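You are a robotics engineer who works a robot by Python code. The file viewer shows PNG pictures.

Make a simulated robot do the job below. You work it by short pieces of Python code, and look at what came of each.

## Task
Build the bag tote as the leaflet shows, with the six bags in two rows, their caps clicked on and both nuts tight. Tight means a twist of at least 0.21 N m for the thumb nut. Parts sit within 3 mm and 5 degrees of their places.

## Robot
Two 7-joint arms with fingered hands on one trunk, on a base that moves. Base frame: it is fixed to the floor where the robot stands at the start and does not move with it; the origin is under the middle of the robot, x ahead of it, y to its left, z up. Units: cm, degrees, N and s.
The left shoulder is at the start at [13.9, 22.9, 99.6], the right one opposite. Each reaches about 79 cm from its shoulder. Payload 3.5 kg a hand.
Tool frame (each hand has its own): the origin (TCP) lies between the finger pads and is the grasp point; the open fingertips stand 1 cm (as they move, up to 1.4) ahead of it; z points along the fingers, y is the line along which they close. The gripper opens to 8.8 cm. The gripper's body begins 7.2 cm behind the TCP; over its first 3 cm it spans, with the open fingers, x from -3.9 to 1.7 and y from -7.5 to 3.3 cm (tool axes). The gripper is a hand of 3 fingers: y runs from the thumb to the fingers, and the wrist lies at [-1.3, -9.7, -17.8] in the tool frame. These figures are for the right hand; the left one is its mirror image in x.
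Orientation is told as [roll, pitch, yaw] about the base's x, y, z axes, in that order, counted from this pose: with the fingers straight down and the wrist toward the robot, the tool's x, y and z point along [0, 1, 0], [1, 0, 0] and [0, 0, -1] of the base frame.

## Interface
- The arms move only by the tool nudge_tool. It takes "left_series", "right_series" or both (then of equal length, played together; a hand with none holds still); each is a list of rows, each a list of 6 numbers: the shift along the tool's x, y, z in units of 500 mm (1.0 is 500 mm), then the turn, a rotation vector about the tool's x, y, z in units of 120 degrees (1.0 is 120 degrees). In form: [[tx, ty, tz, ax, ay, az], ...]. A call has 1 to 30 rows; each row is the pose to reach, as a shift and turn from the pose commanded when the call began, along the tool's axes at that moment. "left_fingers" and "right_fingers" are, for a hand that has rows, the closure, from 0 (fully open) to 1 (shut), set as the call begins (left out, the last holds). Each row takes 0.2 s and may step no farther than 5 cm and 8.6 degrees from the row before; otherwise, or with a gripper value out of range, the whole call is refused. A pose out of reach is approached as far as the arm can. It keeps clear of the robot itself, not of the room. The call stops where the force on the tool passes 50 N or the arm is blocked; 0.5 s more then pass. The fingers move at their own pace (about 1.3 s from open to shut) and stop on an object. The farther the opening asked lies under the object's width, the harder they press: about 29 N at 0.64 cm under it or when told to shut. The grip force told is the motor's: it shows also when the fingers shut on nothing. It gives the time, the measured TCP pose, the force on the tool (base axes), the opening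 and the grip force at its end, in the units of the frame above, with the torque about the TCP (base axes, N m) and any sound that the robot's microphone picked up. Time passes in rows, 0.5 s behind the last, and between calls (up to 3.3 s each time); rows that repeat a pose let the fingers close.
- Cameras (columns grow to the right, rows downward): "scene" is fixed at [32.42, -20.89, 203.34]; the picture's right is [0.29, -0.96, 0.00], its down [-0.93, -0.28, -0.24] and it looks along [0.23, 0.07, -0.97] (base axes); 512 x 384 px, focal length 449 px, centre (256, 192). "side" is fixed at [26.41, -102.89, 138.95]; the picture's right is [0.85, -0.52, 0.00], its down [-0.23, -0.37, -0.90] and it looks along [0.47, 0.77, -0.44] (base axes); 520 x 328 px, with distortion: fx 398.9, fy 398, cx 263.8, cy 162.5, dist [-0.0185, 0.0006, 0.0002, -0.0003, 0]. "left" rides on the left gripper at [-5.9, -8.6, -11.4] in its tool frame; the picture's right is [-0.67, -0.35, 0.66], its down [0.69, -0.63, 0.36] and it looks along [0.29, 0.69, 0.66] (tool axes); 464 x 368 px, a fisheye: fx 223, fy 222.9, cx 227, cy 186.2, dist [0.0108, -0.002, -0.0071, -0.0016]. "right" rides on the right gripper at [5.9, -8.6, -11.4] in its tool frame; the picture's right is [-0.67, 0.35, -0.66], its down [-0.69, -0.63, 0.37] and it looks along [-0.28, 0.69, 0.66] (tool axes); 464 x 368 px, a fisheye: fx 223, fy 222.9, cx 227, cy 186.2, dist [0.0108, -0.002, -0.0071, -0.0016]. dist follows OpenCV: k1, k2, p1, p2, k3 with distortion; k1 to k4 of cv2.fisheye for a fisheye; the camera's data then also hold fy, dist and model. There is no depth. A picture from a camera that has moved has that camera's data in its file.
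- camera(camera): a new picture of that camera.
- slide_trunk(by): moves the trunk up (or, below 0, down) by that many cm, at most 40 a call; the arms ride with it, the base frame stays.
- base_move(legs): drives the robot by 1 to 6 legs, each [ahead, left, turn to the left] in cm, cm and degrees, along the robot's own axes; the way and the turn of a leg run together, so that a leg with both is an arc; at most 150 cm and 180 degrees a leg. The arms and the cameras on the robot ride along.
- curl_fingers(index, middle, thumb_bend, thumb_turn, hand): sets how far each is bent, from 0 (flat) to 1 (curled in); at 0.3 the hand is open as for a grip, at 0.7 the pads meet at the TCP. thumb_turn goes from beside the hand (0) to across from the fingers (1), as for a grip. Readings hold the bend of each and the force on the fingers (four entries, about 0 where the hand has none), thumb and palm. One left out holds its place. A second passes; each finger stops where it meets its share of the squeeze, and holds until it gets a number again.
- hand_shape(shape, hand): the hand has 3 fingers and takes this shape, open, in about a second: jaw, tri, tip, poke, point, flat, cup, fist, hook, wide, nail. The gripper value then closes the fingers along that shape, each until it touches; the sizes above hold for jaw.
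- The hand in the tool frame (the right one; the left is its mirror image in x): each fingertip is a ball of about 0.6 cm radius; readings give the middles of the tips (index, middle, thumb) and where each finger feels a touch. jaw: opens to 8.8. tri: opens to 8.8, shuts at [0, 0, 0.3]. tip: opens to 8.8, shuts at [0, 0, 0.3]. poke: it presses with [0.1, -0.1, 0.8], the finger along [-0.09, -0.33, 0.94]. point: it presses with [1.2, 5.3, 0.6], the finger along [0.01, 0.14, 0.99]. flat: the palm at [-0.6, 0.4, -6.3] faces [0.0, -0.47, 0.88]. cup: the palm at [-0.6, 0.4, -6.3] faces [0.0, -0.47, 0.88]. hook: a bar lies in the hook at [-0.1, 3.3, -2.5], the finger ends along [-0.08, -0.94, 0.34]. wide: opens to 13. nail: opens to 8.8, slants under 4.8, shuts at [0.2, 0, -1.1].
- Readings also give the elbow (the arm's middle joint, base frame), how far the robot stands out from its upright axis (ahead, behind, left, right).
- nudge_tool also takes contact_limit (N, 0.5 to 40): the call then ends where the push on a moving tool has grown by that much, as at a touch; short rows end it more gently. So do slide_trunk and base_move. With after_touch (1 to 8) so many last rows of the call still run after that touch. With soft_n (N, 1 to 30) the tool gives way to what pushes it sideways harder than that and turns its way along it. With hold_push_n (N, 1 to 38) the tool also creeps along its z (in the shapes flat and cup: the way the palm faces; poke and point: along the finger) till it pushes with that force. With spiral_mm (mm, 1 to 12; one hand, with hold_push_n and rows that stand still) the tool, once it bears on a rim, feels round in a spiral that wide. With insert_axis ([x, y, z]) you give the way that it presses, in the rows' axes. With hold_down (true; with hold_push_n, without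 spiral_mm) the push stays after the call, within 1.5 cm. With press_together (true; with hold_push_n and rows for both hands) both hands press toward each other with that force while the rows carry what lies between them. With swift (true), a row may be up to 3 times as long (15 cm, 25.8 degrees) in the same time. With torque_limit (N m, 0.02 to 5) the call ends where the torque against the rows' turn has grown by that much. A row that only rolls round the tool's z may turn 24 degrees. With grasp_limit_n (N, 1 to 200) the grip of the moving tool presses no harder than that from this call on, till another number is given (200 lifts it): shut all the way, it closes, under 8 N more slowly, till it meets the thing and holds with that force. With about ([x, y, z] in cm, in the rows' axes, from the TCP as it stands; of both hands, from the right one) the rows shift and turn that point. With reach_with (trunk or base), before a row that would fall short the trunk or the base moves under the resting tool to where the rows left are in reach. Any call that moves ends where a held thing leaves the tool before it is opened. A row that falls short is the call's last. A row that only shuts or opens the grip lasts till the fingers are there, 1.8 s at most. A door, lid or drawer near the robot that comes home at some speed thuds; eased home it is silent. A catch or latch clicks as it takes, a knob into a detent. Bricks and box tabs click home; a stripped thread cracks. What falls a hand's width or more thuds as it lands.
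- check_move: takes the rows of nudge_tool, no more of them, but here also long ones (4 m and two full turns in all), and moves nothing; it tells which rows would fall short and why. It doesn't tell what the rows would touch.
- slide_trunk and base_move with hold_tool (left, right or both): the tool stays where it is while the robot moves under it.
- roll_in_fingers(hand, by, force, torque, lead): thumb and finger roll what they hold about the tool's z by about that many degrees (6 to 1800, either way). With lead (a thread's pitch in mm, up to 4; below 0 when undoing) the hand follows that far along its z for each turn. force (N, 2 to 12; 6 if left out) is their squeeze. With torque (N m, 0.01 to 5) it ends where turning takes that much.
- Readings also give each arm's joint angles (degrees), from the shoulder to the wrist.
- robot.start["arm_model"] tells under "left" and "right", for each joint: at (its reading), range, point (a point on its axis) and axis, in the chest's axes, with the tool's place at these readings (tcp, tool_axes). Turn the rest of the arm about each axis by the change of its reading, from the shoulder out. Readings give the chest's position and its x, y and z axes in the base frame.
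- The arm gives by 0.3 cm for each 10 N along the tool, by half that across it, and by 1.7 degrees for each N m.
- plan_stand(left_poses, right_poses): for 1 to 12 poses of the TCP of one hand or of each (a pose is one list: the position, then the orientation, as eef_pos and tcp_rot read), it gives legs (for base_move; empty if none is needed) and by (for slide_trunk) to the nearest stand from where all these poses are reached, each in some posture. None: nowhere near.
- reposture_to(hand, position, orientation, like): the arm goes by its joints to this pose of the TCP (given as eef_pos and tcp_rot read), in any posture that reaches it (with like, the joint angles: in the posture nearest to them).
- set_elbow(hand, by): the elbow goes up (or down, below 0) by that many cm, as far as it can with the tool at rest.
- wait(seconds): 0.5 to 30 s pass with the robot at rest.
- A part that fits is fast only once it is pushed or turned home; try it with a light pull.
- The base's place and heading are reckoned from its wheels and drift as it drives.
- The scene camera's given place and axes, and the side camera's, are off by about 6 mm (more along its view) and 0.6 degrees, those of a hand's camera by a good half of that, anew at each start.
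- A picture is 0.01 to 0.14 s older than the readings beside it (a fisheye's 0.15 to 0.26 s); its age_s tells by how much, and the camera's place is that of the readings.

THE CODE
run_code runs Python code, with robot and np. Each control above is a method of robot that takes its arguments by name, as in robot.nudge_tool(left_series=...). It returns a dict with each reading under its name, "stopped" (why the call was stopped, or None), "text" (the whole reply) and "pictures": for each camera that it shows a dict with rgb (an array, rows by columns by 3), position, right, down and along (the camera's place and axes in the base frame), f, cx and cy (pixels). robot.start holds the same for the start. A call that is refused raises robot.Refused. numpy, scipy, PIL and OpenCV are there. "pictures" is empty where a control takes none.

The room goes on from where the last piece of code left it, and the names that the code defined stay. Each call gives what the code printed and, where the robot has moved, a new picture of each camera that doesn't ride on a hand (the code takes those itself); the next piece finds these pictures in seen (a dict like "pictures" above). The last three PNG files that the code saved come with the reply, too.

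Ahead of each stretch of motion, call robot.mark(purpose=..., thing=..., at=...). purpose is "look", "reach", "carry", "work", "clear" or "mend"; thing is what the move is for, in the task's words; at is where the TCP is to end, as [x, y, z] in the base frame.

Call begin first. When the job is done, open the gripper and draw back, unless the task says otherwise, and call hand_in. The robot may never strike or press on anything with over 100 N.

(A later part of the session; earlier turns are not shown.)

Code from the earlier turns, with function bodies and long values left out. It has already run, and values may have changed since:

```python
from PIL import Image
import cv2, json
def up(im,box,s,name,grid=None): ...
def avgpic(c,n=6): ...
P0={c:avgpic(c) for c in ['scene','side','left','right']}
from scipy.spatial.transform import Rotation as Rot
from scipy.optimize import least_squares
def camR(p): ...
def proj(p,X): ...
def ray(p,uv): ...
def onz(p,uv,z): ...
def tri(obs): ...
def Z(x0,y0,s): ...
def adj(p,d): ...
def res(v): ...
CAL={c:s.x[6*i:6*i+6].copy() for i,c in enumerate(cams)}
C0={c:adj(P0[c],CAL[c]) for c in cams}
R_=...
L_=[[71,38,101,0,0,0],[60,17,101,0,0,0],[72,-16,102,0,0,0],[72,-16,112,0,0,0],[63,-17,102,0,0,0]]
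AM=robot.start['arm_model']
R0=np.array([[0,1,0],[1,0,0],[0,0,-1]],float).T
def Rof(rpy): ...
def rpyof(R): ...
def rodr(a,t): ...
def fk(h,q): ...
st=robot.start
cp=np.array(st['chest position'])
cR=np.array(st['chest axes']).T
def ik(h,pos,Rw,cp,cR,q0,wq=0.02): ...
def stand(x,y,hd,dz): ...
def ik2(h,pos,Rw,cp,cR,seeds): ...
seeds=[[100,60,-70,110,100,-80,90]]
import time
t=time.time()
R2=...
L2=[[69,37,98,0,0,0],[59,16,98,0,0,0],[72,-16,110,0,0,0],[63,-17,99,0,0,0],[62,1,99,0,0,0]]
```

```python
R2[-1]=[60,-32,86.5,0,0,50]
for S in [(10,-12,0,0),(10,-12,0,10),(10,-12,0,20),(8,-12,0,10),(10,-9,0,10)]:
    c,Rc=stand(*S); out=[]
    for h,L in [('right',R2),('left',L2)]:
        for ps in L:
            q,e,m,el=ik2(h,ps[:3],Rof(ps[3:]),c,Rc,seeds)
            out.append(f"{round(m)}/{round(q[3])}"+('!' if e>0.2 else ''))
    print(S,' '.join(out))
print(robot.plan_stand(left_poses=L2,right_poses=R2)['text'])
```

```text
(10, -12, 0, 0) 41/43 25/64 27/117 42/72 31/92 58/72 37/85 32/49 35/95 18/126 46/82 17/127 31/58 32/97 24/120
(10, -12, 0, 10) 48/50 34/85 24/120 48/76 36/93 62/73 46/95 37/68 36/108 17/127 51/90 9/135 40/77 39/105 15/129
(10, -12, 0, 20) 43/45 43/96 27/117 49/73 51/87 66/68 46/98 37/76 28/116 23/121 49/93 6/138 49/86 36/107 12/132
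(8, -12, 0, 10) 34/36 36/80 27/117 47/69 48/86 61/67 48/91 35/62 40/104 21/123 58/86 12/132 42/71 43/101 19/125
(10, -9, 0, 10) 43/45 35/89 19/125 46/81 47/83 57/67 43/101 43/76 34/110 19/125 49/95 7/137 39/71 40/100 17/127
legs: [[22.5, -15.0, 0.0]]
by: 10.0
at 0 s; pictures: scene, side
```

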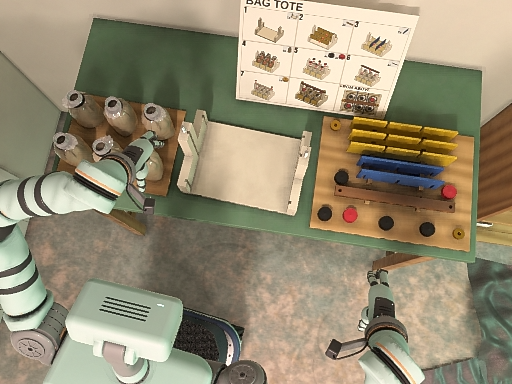

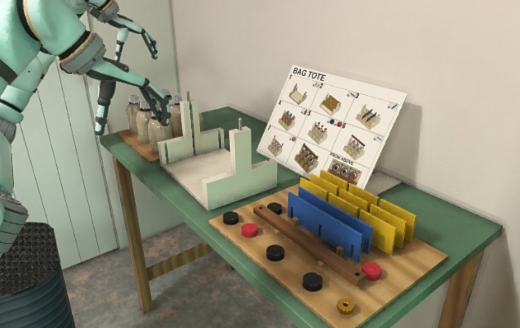

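```python
robot.mark(purpose='reach',thing='yellow boards (take a stand at the table)',at=[39.3,-40.9,126.8])
r=robot.slide_trunk(by=10); print(r['text']); LAST=r
cp1=np.array(r['chest position']); cR1=np.array(r['chest axes']).T
def stand(x,y,hd,dz):
    Rz=Rot.from_euler('z',hd,degrees=True).as_matrix()
    return np.array([x,y,0])+Rz@(cp1+[0,0,dz]),Rz@cR1
for S in [(12,-12,0,0),(15,-12,0,0),(18,-12,0,0),(21,-12,0,0)]:
    c,Rc=stand(*S); out=[]
    for h,L in [('right',R2),('left',L2)]:
        for ps in L:
            q,e,m,el=ik2(h,ps[:3],Rof(ps[3:]),c,Rc,seeds)
            out.append(f"{round(m)}/{round(q[3])}"+('!' if e>0.2 else ''))
    print(S,' '.join(out))
P1={c:avgpic(c,3) for c in ['left','right']}; S1=r
```

```text
clock: 1.8
left_eef_pos: [52.79, 6.36, 127.67]
left_tcp_rot: [0.0, 0.3, 0.0]
left_ft_force: [0.5, 0.0, 0.5]
left_ft_torque: [0.0, 0.0, 0.06]
left_width: 8.75
left_gripper_force: 0.0
left_shape: jaw
left_bend: [0.3, 0.3, 0.3, 0.97]
left_finger forces: [0.0, 0.0, 0.0, 0.0, 0.1, 0.0]
left_fingertips: [[-0.53, 4.88, 0.19], [0.8, 4.97, 0.24], [0.07, -5.0, 0.0]]
left_joint angles: [145.2, 50.3, -83.4, 74.3, 137.0, -113.2, 92.9]
left_elbow: [28.89, 29.81, 133.17]
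right_eef_pos: [39.53, -40.84, 126.44]
right_tcp_rot: [0.1, 0.1, 0.0]
right_ft_force: [-0.6, 0.9, 0.6]
right_ft_torque: [0.05, 0.04, -0.01]
right_width: 8.78
right_gripper_force: 0.0
right_shape: jaw
right_bend: [0.3, 0.3, 0.3, 0.97]
right_finger forces: [0.0, 0.0, 0.0, 0.0, 0.0, 0.1]
right_fingertips: [[0.52, 4.84, 0.12], [-0.84, 4.99, 0.31], [-0.05, -5.05, 0.08]]
right_joint angles: [44.0, 135.6, -2.1, 91.4, 159.3, -97.4, 41.3]
right_elbow: [5.18, -45.71, 129.59]
trunk travel left (down, up): [-17.5, 28.0]
robot x, y, heading: [-0.01, 0.14, 0.0]
stands out: [59.2, 23.0, 36.3, 52.9]
chest position: [3.68, -0.15, 109.35]
chest axes: [[0.9773, 0.0003, -0.2119], [0.0, 1.0, 0.0013], [0.2119, -0.0012, 0.9773]]
(12, -12, 0, 0) 24/26 45/80 30/114 43/66 60/84 62/64 47/90 33/62 41/103 24/120 59/85 13/131 51/71 44/100 20/124
(15, -12, 0, 0) 48/50 42/88 24/120 46/76 52/90 63/73 48/96 36/70 34/110 17/127 53/91 7/137 49/80 38/106 13/131
(18, -12, 0, 0) 62/64 39/94 20/124 48/85 35/98 58/82 43/101 38/77 27/117 11/133 47/97 2/142 46/87 32/112 7/137
(21, -12, 0, 0) 68/76 36/100 15/129 51/93 31/104 55/89 38/106 39/83 21/123 5/139 31/106 0/144 43/94 27/117 1/143
at 2 s; pictures: scene, side
```

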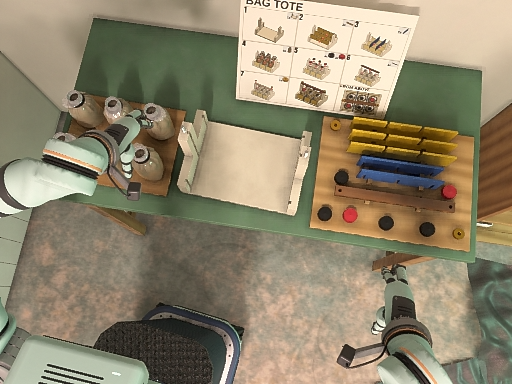

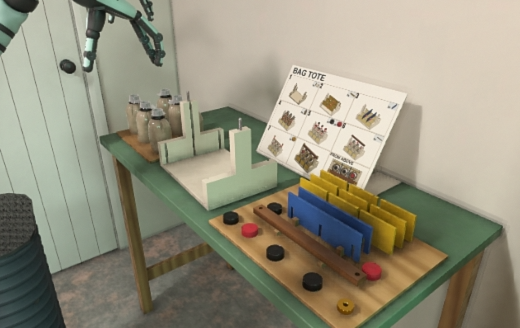

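```python
robot.mark(purpose='reach',thing='yellow boards (take a stand at the table)',at=[55.5,-52.8,126.4])
r=robot.base_move(legs=[[16,-12,0]]); print(r['text']); LAST=r
P2={c:avgpic(c,4) for c in ['left','right','scene','side']}; S2=r
up(P2['left']['rgb'],(0,0,464,368),3,'a.png',20)
up(P2['right']['rgb'],(0,0,464,368),3,'b.png',20)
```

```text
clock: 4.0
left_eef_pos: [68.46, -5.64, 127.89]
left_tcp_rot: [0.0, 0.1, -0.2]
left_ft_force: [0.2, -0.4, 0.0]
left_ft_torque: [-0.02, -0.02, -0.02]
left_width: 8.75
left_gripper_force: 0.1
left_shape: jaw
left_bend: [0.3, 0.3, 0.3, 0.97]
left_finger forces: [0.0, 0.0, 0.0, 0.0, 0.0, 0.0]
left_fingertips: [[-0.53, 4.88, 0.19], [0.8, 4.97, 0.24], [0.07, -5.0, 0.0]]
left_joint angles: [145.4, 50.6, -83.3, 74.6, 137.1, -113.3, 93.1]
left_elbow: [44.81, 17.7, 133.62]
right_eef_pos: [54.81, -52.98, 126.72]
right_tcp_rot: [0.0, 0.0, -0.4]
right_ft_force: [0.2, 0.4, 0.2]
right_ft_torque: [-0.03, -0.02, -0.01]
right_width: 8.78
right_gripper_force: 0.1
right_shape: jaw
right_bend: [0.3, 0.3, 0.3, 0.97]
right_finger forces: [0.1, 0.0, 0.0, 0.0, 0.0, 0.0]
right_fingertips: [[0.52, 4.84, 0.12], [-0.84, 4.99, 0.31], [-0.05, -5.05, 0.08]]
right_joint angles: [44.2, 135.8, -2.2, 91.4, 159.5, -97.6, 41.4]
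right_elbow: [20.37, -57.69, 129.53]
trunk travel left (down, up): [-17.3, 28.2]
robot x, y, heading: [15.72, -11.59, 0.1]
stands out: [59.0, 23.8, 36.4, 52.9]
chest position: [19.38, -12.08, 109.24]
chest axes: [[0.9774, -0.0033, -0.2114], [0.0037, 1.0, 0.0016], [0.2114, -0.0024, 0.9774]]
at 4 s; pictures: scene, side, a.png, b.png
```

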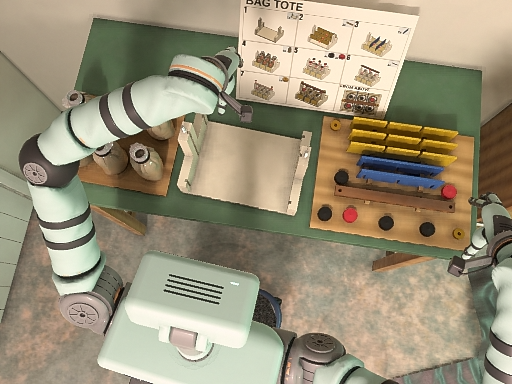

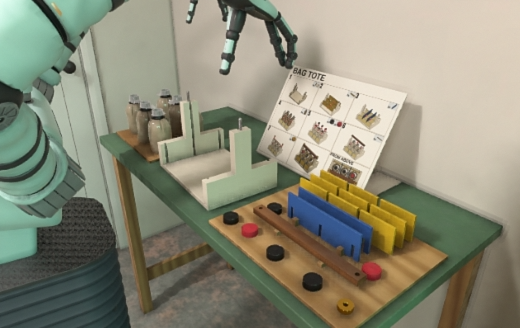

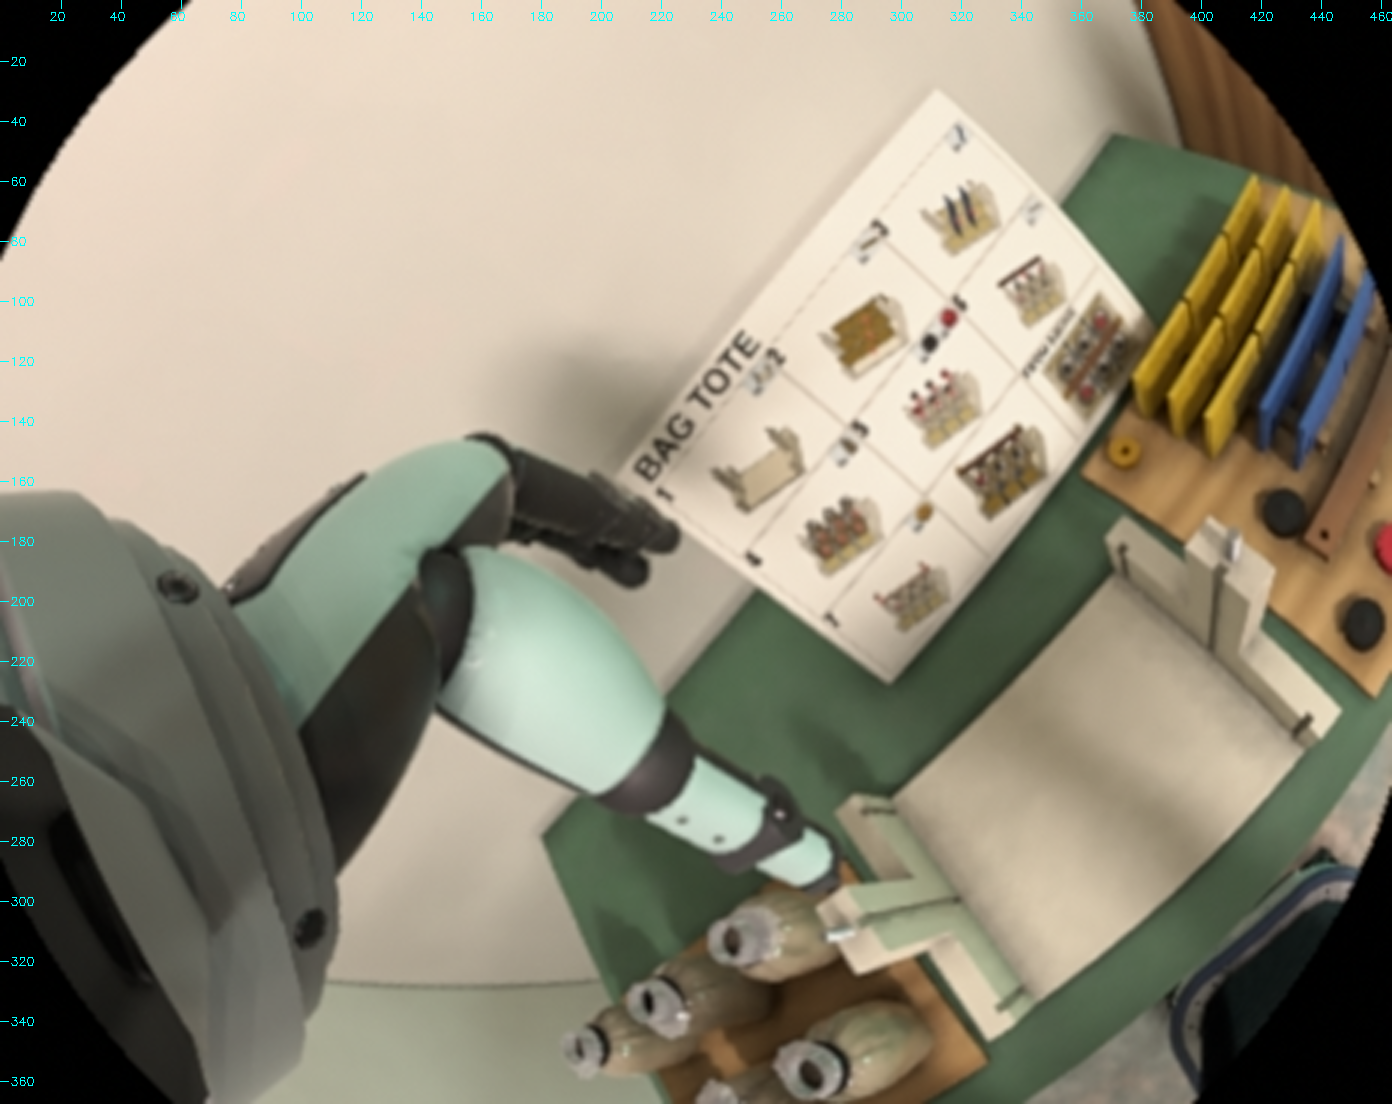

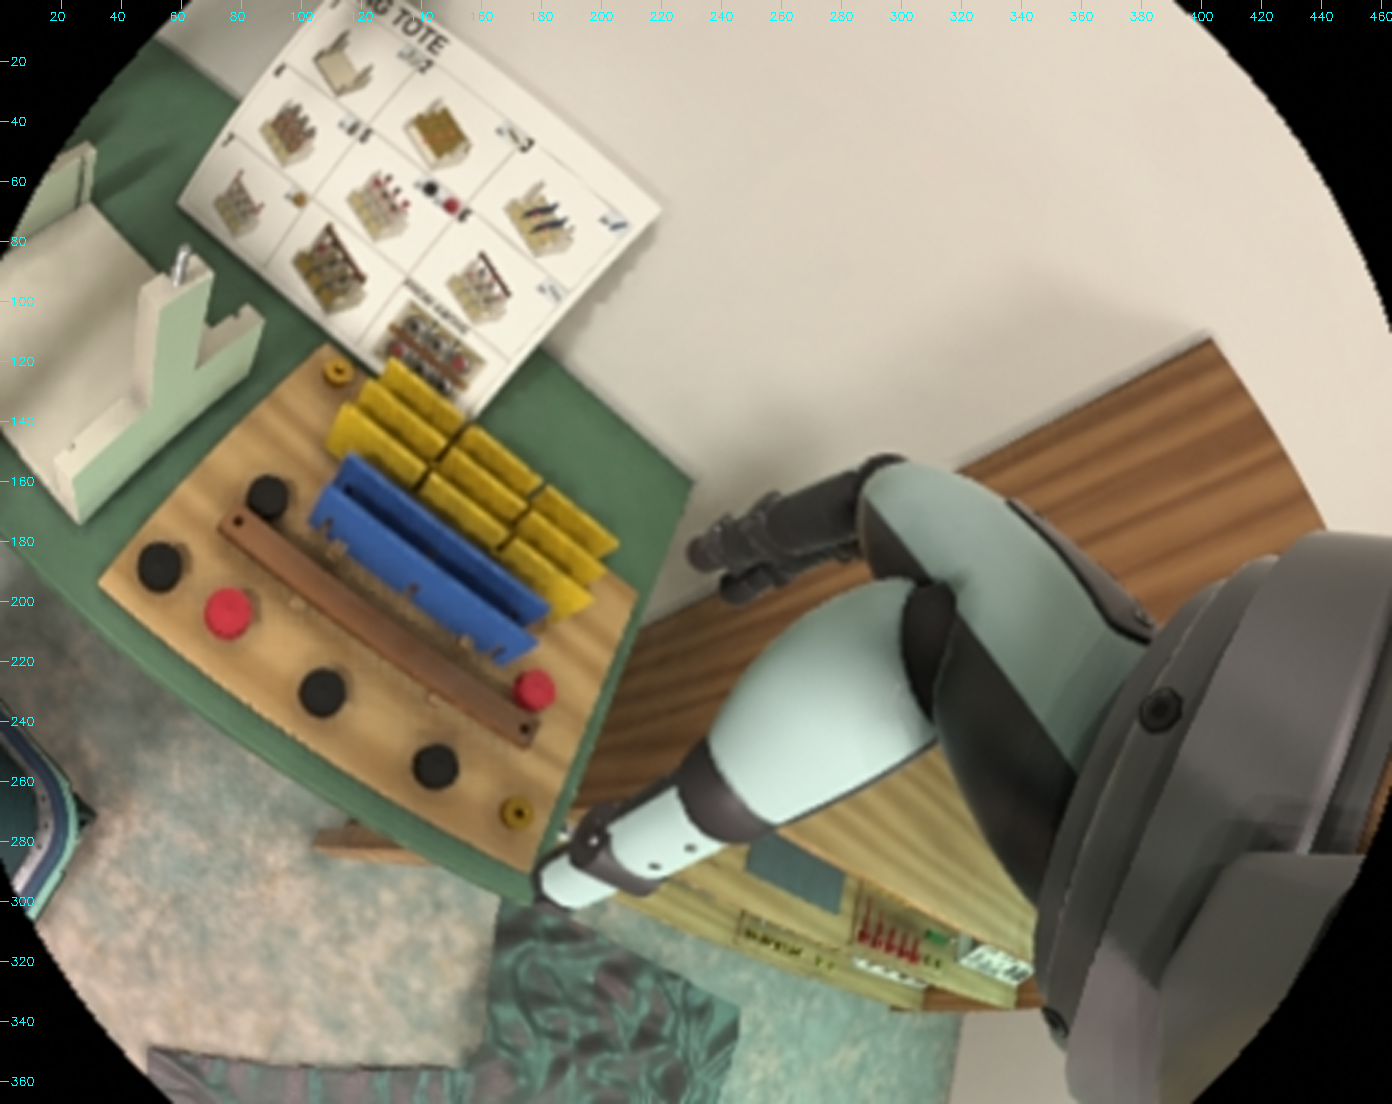

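```python
from scipy.spatial.transform import Slerp
def pose(h,r=None):
    r=r or LAST
    return np.array(r[h+'_eef_pos'],float),Rof(r[h+'_tcp_rot'])
def dense(keys,blend):
    # keys: list of (pos,R); rounded corners
    P=[np.array(k[0],float) for k in keys]; Rs=Rot.from_matrix([k[1] for k in keys]); n=len(P)
    sl=Slerp(np.arange(n),Rs)
    def lin(s):
        i=min(int(s),n-2); return P[i]+(P[i+1]-P[i])*(s-i)
    L=[max(np.linalg.norm(P[i+1]-P[i]),1e-6) for i in range(n-1)]
    S=np.linspace(0,n-1,200*(n-1)+1); X=np.array([lin(s) for s in S])
    for i in range(1,n-1):
        b=blend[i-1] if hasattr(blend,'__len__') else blend
        a0=min(b/L[i-1],0.5); a1=min(b/L[i],0.5)
        if b<=0: continue
        A=lin(i-a0); B=lin(i+a1); m=(S>=i-a0)&(S<=i+a1); t=((S[m]-(i-a0))/(a0+a1))[:,None]
        X[m]=(1-t)**2*A+2*t*(1-t)*P[i]+t*t*B
    return X,sl(S)
def path(h,way,v=4.2,w=7.5,blend=4,n=None,ease=True,start=None):
    p0,Ra=start or pose(h)
    keys=[(p0,Ra)]+[(np.array(p,float),(Rof(o) if np.ndim(o)==1 else o)) for p,o in way]
    X,Rs=dense(keys,blend)
    d=np.maximum(np.linalg.norm(np.diff(X,axis=0),axis=1)/v,np.degrees((Rs[1:]*Rs[:-1].inv()).magnitude())/w)
    c=np.r_[0,np.cumsum(d+1e-9)]; T=c[-1]
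    def prof(n):
        wgt=np.ones(n)
        if ease:
            for i,f in enumerate([0.35,0.7]):
                if i<n: wgt[i]=min(wgt[i],f)
            for i,f in enumerate([0.2,0.45,0.75]):
                if i<n: wgt[n-1-i]=min(wgt[n-1-i],f)
        return wgt
    if n is None:
        n=1
        while prof(n).sum()<T: n+=1
    wg=prof(n); ts=np.cumsum(wg)/wg.sum()*T
    idx=np.interp(ts,c,np.arange(len(c))); rows=[]
    sl=Slerp(np.arange(len(c)),Rs)
    for k in idx:
        k=min(k,len(c)-1); x=np.array([np.interp(k,np.arange(len(c)),X[:,j]) for j in range(3)]); R=sl(k).as_matrix()
        rows.append(list(Ra.T@(x-p0)/50)+list(np.degrees(Rot.from_matrix(Ra.T@R).as_rotvec())/120))
    return [[float(x) for x in r] for r in rows]
def brief(r,hs=('right',)):
    s=f"t={r['clock']} stopped={r['stopped']}"
    for h in hs:
        s+=f"\n {h}: pos {r[h+'_eef_pos']} rot {r[h+'_tcp_rot']} F {r[h+'_ft_force']} T {r[h+'_ft_torque']} w {r[h+'_width']} grip {r[h+'_gripper_force']} ff {r[h+'_finger forces']} q {r[h+'_joint angles']}"
    known=('clock','left_','right_','trunk travel','robot x','stands out','chest ')
    ex=[l for l in r['text'].split('\n') if l and not l.startswith(known)]
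    if ex: s+='\n  >> '+' | '.join(ex)
    print(s)
def nudge(**kw):
    global LAST
    r=robot.nudge_tool(**kw); LAST=r
    brief(r,[h for h in ('left','right') if h+'_series' in kw]); return r
def go(h,way,f=None,v=4.2,w=7.5,blend=4,hold=0,ease=True,n=None,**kw):
    rows=path(h,way,v,w,blend,n=n,ease=ease); rows+= [rows[-1]]*hold
    a={h+'_series':rows}
    if f is not None: a[h+'_fingers']=f
    return nudge(**a,**kw)
def go2(wl,wr,fl=None,fr=None,v=4.2,w=7.5,blend=4,**kw):
    n=max(len(path('left',wl,v,w,blend)),len(path('right',wr,v,w,blend)))
    a={'left_series':path('left',wl,v,w,blend,n=n),'right_series':path('right',wr,v,w,blend,n=n)}
    if fl is not None: a['left_fingers']=fl
    if fr is not None: a['right_fingers']=fr
    return nudge(**a,**kw)
def chk(h,way,**kw):
    r=robot.check_move(**{h+'_series':path(h,way,**kw)}); print(h,'check:',r['text'][:600])
wl=[([67,19,113],[0,0,-30])]; wr=[([76,-48,108],[0,0,5]),([88.0,-46.2,99],[0,0,7.5])]
chk('left',wl); chk('right',wr,blend=8)
chk('right',wr+[([88.0,-46.2,91],[0,0,7.5]),([88.0,-46.2,101],[0,0,7.5]),([76.2,-7.6,101],[0,0,4]),([76.2,-7.6,91.5],[0,0,4])],v=10,w=20)
```

```text
left check: every row is in reach
left fingertips at the last pose, as now bent (base frame): [[70.7, 16.3, 113.0], [71.5, 17.4, 112.9], [62.4, 21.6, 113.1]]
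right check: right hand would fall short: row 10, 11, 12, 13 (row 10: joint 1, 2 at its end (1 is at the shoulder); short by 2.3 cm and 0.0 degrees; another posture of the arm reaches the last pose; with reach_with the robot looks for a place from which the rows are in reach)
right fingertips at the last pose, as now bent (base frame): [[92.7, -44.8, 99.0], [93.0, -46.2, 98.9], [82.9, -46.6, 99.1]]
right check: right hand would fall short: row 5, 6, 7, 8, 9, 10, 11, 12, 13 (row 5: joint 1, 2 at its end (1 is at the shoulder); short by 4.7 cm and 1.0 degrees; another posture of the arm reaches the last pose; with reach_with the robot looks for a place from which the rows are in reach)
right fingertips at the last pose, as now bent (base frame): [[80.9, -6.5, 91.5], [81.1, -7.9, 91.4], [71.0, -7.7, 91.6]]
at 4 s; pictures: scene, side
```

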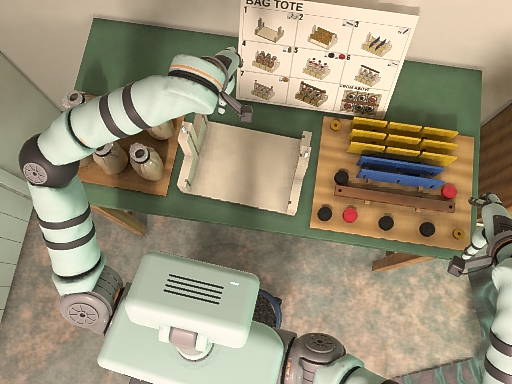

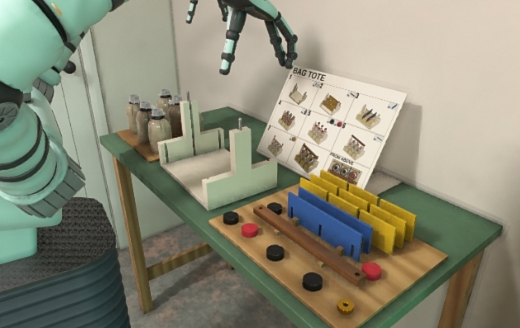

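```python
def chest(r=None):
    r=r or LAST; return np.array(r['chest position']),np.array(r['chest axes']).T
c,Rc=chest()
for sd in [[100,60,-70,110,100,-80,90],[80,85,-60,60,100,-70,50],[110,85,-90,60,120,-60,50]]:
    q,e,m,el=ik2('right',[88,-46.2,100],Rof([0,0,7.5]),c,Rc,[sd]); print(np.round(q),e,m,el)
def ikfix(h,pos,Rw,j,val,sd):
    c,Rc=chest(); lo,hi=np.array(AM[h]['range']).T
    pt=Rc.T@(np.array(pos)-c); Rt=Rc.T@Rw
    def f(q):
        p,R,P,A=fk(h,q); return np.r_[pt-p,20*Rot.from_matrix(Rt@R.T).as_rotvec(),0.1*(q[j]-val)]
    s=least_squares(f,sd,bounds=(lo,hi),x_scale=20); return s.x,np.linalg.norm(s.fun),c+Rc@fk(h,s.x)[2][3]
for v in [40,60,80,100,120]:
    q,e,el=ikfix('right',[88,-46.2,100],Rof([0,0,7.5]),0,v,[80,85,-60,60,100,-70,50]); print(v,np.round(q),round(e,2),el)
qT,e,el=ikfix('right',[88,-46.2,100],Rof([0,0,7.5]),0,85,[80,85,-60,60,100,-70,50])
q0=np.array(LAST['right_joint angles'])
for t in np.linspace(0,1,9):
    p,R,P,A=fk('right',q0+(qT-q0)*t); print(c+Rc@p,rpyof(Rc@R),c+Rc@P[3])
```

```text
[ 87.  54. -42.  50.  94. -84.  27.] 0.003993130059235671 48.139741305470366 [ 51.01 -51.15 109.99]
[ 87.  54. -43.  50.  95. -83.  27.] 0.004247099852297505 48.163053212146785 [ 50.96 -51.22 110.18]
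[ 90.  57. -53.  50. 100. -79.  27.] 0.0015615121687391476 48.32961880538196 [ 50.67 -51.62 111.52]
40 [  75.   39.   -0.   58.   67. -102.   27.] 3.74 [ 51.92 -47.65 102.81]
60 [  77.   38.   -0.   54.   66. -103.   25.] 1.87 [ 52.4  -47.09 103.8 ]
80 [  80.   38.   -0.   50.   66. -102.   24.] 0.02 [ 52.9  -46.45 105.03]
100 [100.  60. -78.  51. 114. -67.  24.] 0.0 [ 50.11 -51.78 115.18]
120 [ 120.   57. -128.   50.  151.  -49.    7.] 0.0 [ 50.06 -48.62 121.42]
[ 54.41 -52.86 126.9 ] [-0.02 -0.16 -0.3 ] [ 20.51 -57.54 129.49]
[ 57.44 -57.96 125.5 ] [ 4.66 -4.64 -2.27] [ 22.79 -60.88 125.71]
[ 61.19 -61.83 122.63] [ 8.67 -7.01 -4.16] [ 25.97 -63.1  121.87]
[ 65.62 -63.97 118.7 ] [11.54 -7.56 -5.3 ] [ 29.9  -64.09 118.24]
[ 70.54 -64.09 114.22] [12.88 -6.8  -5.25] [ 34.34 -63.81 115.04]
[ 75.6  -62.12 109.72] [12.45 -5.25 -3.84] [ 39.   -62.23 112.45]
[ 80.42 -58.23 105.65] [10.16 -3.39 -1.1 ] [ 43.58 -59.44 110.59]
[ 84.64 -52.78 102.34] [ 6.   -1.57  2.76] [ 47.76 -55.54 109.48]
[ 88.  -46.2 100. ] [0.  0.  7.5] [ 51.25 -50.72 109.09]
at 4 s; pictures: none, as the robot has not moved
```

```python
robot.mark(purpose='reach',thing='yellow board (far one in the rack)',at=[88,-46.2,100])
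r=robot.reposture_to(hand='right',position=[88,-46.2,100],orientation=[0,0,7.5],like=[86,53,-40,50,92,-85,27]); LAST=r; brief(r)
P3={c:avgpic(c,4) for c in ['right','left']}; S3=r
up(P3['right']['rgb'],(0,0,464,368),3,'a.png',20)
```

```text
t=7.2 stopped=None
 right: pos [88.05, -46.26, 99.97] rot [0.1, -0.1, 7.7] F [0.5, -0.2, -0.7] T [0.01, -0.01, 0.02] w 8.74 grip 0.1 ff [0.0, 0.0, 0.0, 0.0, 0.1, 0.0] q [84.6, 53.6, -36.8, 52.5, 91.3, -86.7, 28.8]
at 7 s; pictures: scene, side, a.png
```

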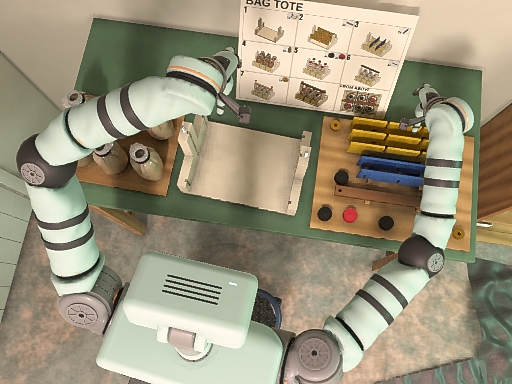

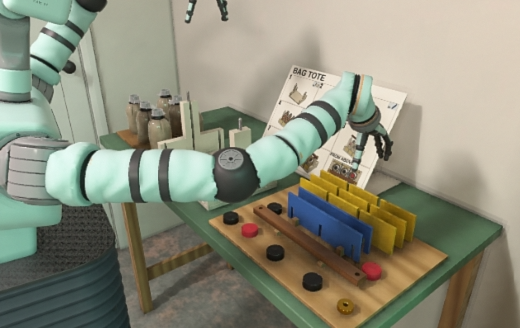

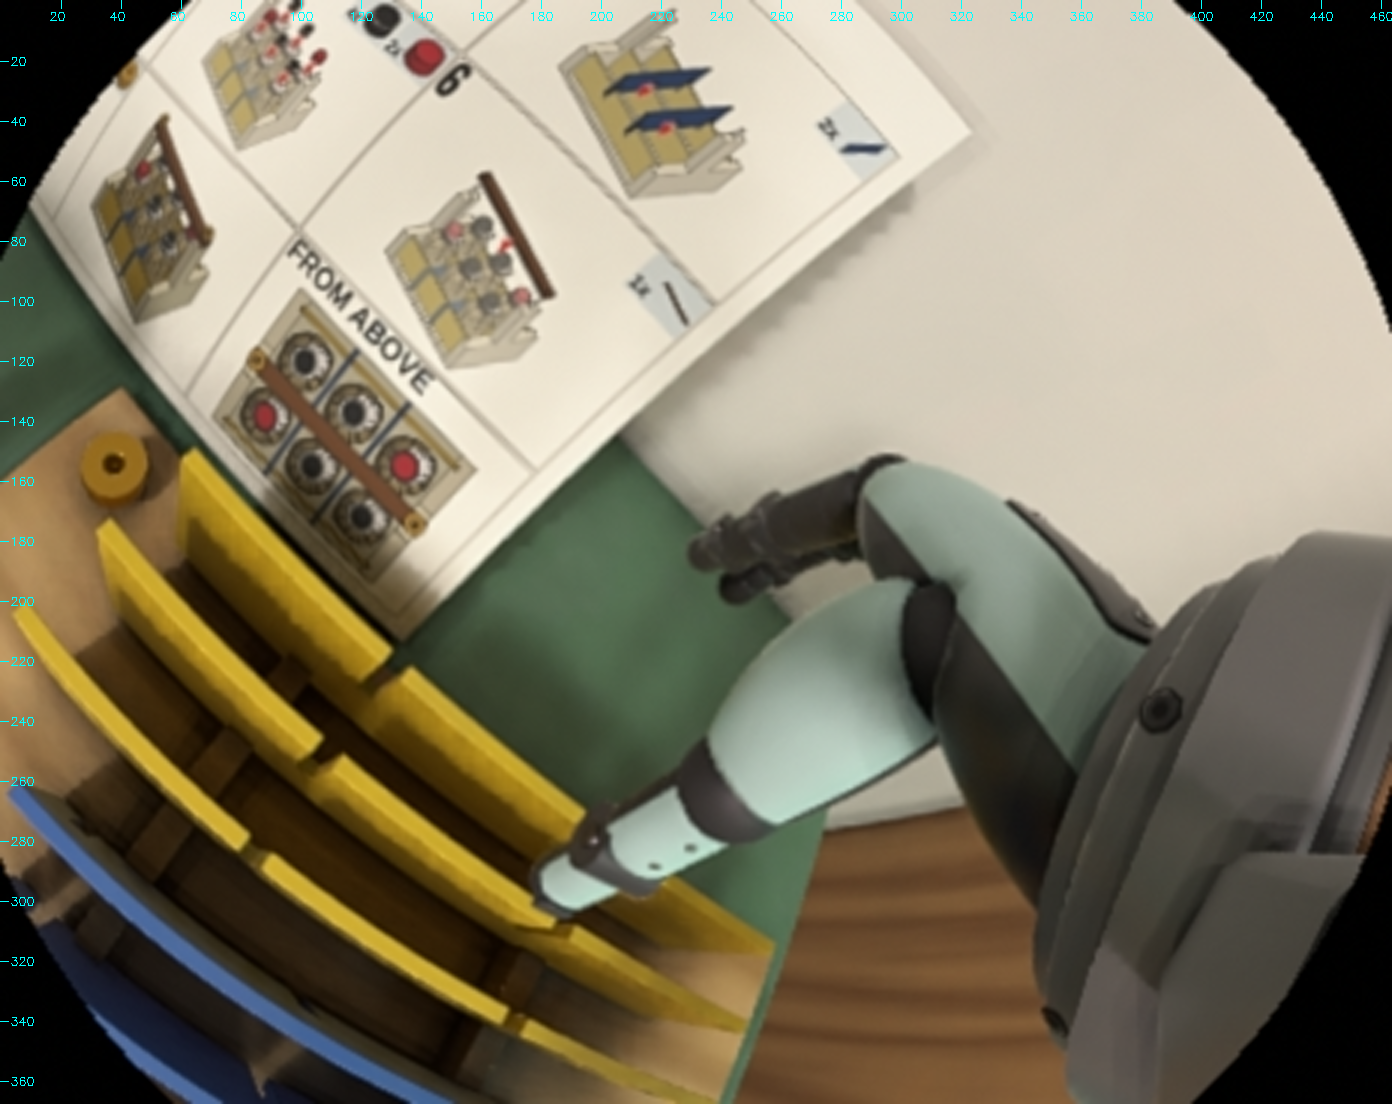

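```python
from scipy.ndimage import map_coordinates, gaussian_filter
def fr(x,y,yaw):
    c,s=np.cos(np.radians(yaw)),np.sin(np.radians(yaw))
    M=np.array([[c,-s,0],[s,c,0],[0,0,1]]); o=np.array([x,y,0.])
    return M,o   # local: (v away, u left, z)
PAR=dict(tx=67.15,ty=-8.25,tyaw=4.0,z0=84.9,zf=86.1,zl=92.7,zp=103.7,Li=13.2,Lo=15.5,Wd=10.5,wp=2.5,g=9.0,
 rx=74.6,ry=-48.0,ryaw=7.5,rz=85.4,rW=16.0,rL=21.0,
 yL=13.75,yt=0.2,yz=92.48,bL=10.6,bz=92.42,
 y3x=88.07,y3y=-46.2,y3a=7.6,y2x=84.56,y2y=-46.6,y2a=7.5,y1x=81.03,y1y=-47.03,y1a=7.4,b2x=77.68,b2y=-47.5,b2a=7.5,b1x=74.15,b1y=-48.33,b1a=7.6,
 hx=69.08,hy=-48.67,ha=7.6,hz=87.95,hL=15.3,hw=1.25)
for n,X in dict(l0=[86.04,0.32,84.9],l1=[90.6,-37.6,84.9],l2=[106.3,-39.33,111.3],l3=[101.5,2.2,111.3]).items():
    for a,x in zip('xyz',X): PAR[n+a]=x
def model(p,parts=('tote','tray','y1','y2','y3','b1','b2','handle','leaf')):
    E=[];B=[]
    def add(M,o,a,b,kind='e',tag=''): E.append((M@np.array(a,float)+o,M@np.array(b,float)+o,kind,tag))
    if 'tote' in parts:
        M,o=fr(p['tx'],p['ty'],p['tyaw']); Li,Lo,Wd,wp,z0,zf,zl,zp,g=[p[k] for k in 'Li Lo Wd wp z0 zf zl zp g'.split()]
        B.append((M,o,[-Wd,-Lo,z0],[Wd,Lo,zf]))
        for s in (1,-1):
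            lo,hi=sorted([s*Li,s*Lo]); B.append((M,o,[-Wd,lo,z0],[Wd,hi,zl])); B.append((M,o,[-wp,lo,z0],[wp,hi,zp]))
            add(M,o,[s*Wd,-Li,zf],[s*Wd,Li,zf],tag='tote'); add(M,o,[-Wd,s*Li,zf],[Wd,s*Li,zf],tag='tote')
            add(M,o,[-wp,s*Lo,zp],[wp,s*Lo,zp],tag='tote')
            for t in (1,-1):
                add(M,o,[t*wp,s*Lo,zl],[t*Wd,s*Lo,zl],tag='tote'); add(M,o,[t*wp,s*Li,zl],[t*(g-.5),s*Li,zl],tag='tote')
                add(M,o,[t*Wd,s*Li,zl],[t*Wd,s*Lo,zl],tag='tote'); add(M,o,[t*wp,s*Li,zp],[t*wp,s*Lo,zp],tag='tote')
                add(M,o,[t*Wd,s*Lo,zf],[t*Wd,s*Lo,zl],tag='tote'); add(M,o,[t*Wd,s*Li,zf],[t*Wd,s*Li,zl],tag='tote')
                add(M,o,[t*wp,s*Lo,zl],[t*wp,s*Lo,zp],tag='tote'); add(M,o,[t*wp,s*Li,zl],[t*wp,s*Li,zp],tag='tote')
                add(M,o,[t*g,s*Li,zf],[t*g,s*Li,zl],'d','groove')
            add(M,o,[0,s*Li,zf],[0,s*Li,zp],'d','groove')
    if 'tray' in parts:
        M,o=fr(p['rx'],p['ry'],p['ryaw']); a,b,z=p['rW'],p['rL'],p['rz']
        add(M,o,[a,-b,z],[a,b,z],tag='tray'); add(M,o,[-a,b,z],[a,b,z],tag='tray'); add(M,o,[-a,-b,z],[a,-b,z],tag='tray'); add(M,o,[-a,-b,z],[-a,b,z],tag='tray')
    for n in ('y1','y2','y3','b1','b2'):
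        if n in parts:
            M,o=fr(p[n+'x'],p[n+'y'],p[n+'a']); L=p[n[0]+'L']; t=p['yt']; z=p[n[0]+'z']
            B.append((M,o,[-t,-L,85.5],[t,L,z]))
            for s in (1,-1):
                segs=[(-L,-4.9),(-4.1,4.1),(4.9,L)] if n[0]=='y' else [(-L,L)]
                for a,b in segs: add(M,o,[s*t,a,z],[s*t,b,z],'s',n)
                for e in (1,-1): add(M,o,[s*t,e*L,z-5],[s*t,e*L,z],'s',n)
    if 'handle' in parts:
        M,o=fr(p['hx'],p['hy'],p['ha']); L,w,z=p['hL'],p['hw'],p['hz']
        B.append((M,o,[-w,-L,z-1.5],[w,L,z]))
        for s in (1,-1): add(M,o,[s*w,-L,z],[s*w,L,z],tag='handle'); add(M,o,[-w,s*L,z],[w,s*L,z],tag='handle')
    if 'leaf' in parts:
        C=[np.array([p[f'l{i}{a}'] for a in 'xyz']) for i in range(4)]
        for i in range(4): E.append((C[i],C[(i+1)%4],'e','leaf'))
    return E,B
def occl(B,cam,X,eps=0.08):
    hid=np.zeros(len(X),bool)
    for M,o,lo,hi in B:
        a=(X-o)@M; d=(cam-o)@M-a; d=np.where(np.abs(d)<1e-9,1e-9,d)
        t1=(np.array(lo)+eps-a)/d; t2=(np.array(hi)-eps-a)/d
        tn=np.minimum(t1,t2).max(1); tf=np.maximum(t1,t2).min(1)
        hid|=(tn<tf)&(tf>0)&(tn<1)
    return hid
def overlay(p,E,B,box,s,name,extra=None,ret=False):
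    x0,y0,x1,y1=box
    c=cv2.resize(np.ascontiguousarray(p['rgb'][y0:y1,x0:x1]),None,fx=s,fy=s,interpolation=cv2.INTER_CUBIC)
    for A,Bb,k,tag in E:
        X=A+(Bb-A)*np.linspace(0,1,max(3,int(np.linalg.norm(Bb-A)*3)))[:,None]
        X=X[~occl(B,p['position'],X)]
        if len(X)==0: continue
        for u,v in proj(p,X): cv2.circle(c,(int((u-x0+.5)*s),int((v-y0+.5)*s)),1,(255,0,0) if k!='d' else (0,255,255),-1)
    if extra is not None:
        for u,v in proj(p,extra): cv2.circle(c,(int((u-x0+.5)*s),int((v-y0+.5)*s)),2,(0,255,0),-1)
    if ret: return c
    Image.fromarray(c).save(name)
E,B=model(PAR)
overlay(adj(P2['scene'],CAL['scene']),E,B,(165,0,490,260),4,'a.png')
overlay(adj(P2['left'],CAL['left']),E,B,(190,20,464,368),4,'b.png')
overlay(adj(P3['right'],CAL['right']),E,B,(0,0,340,368),3,'c.png')
```

```text
at 7 s; pictures: a.png, b.png, c.png
```

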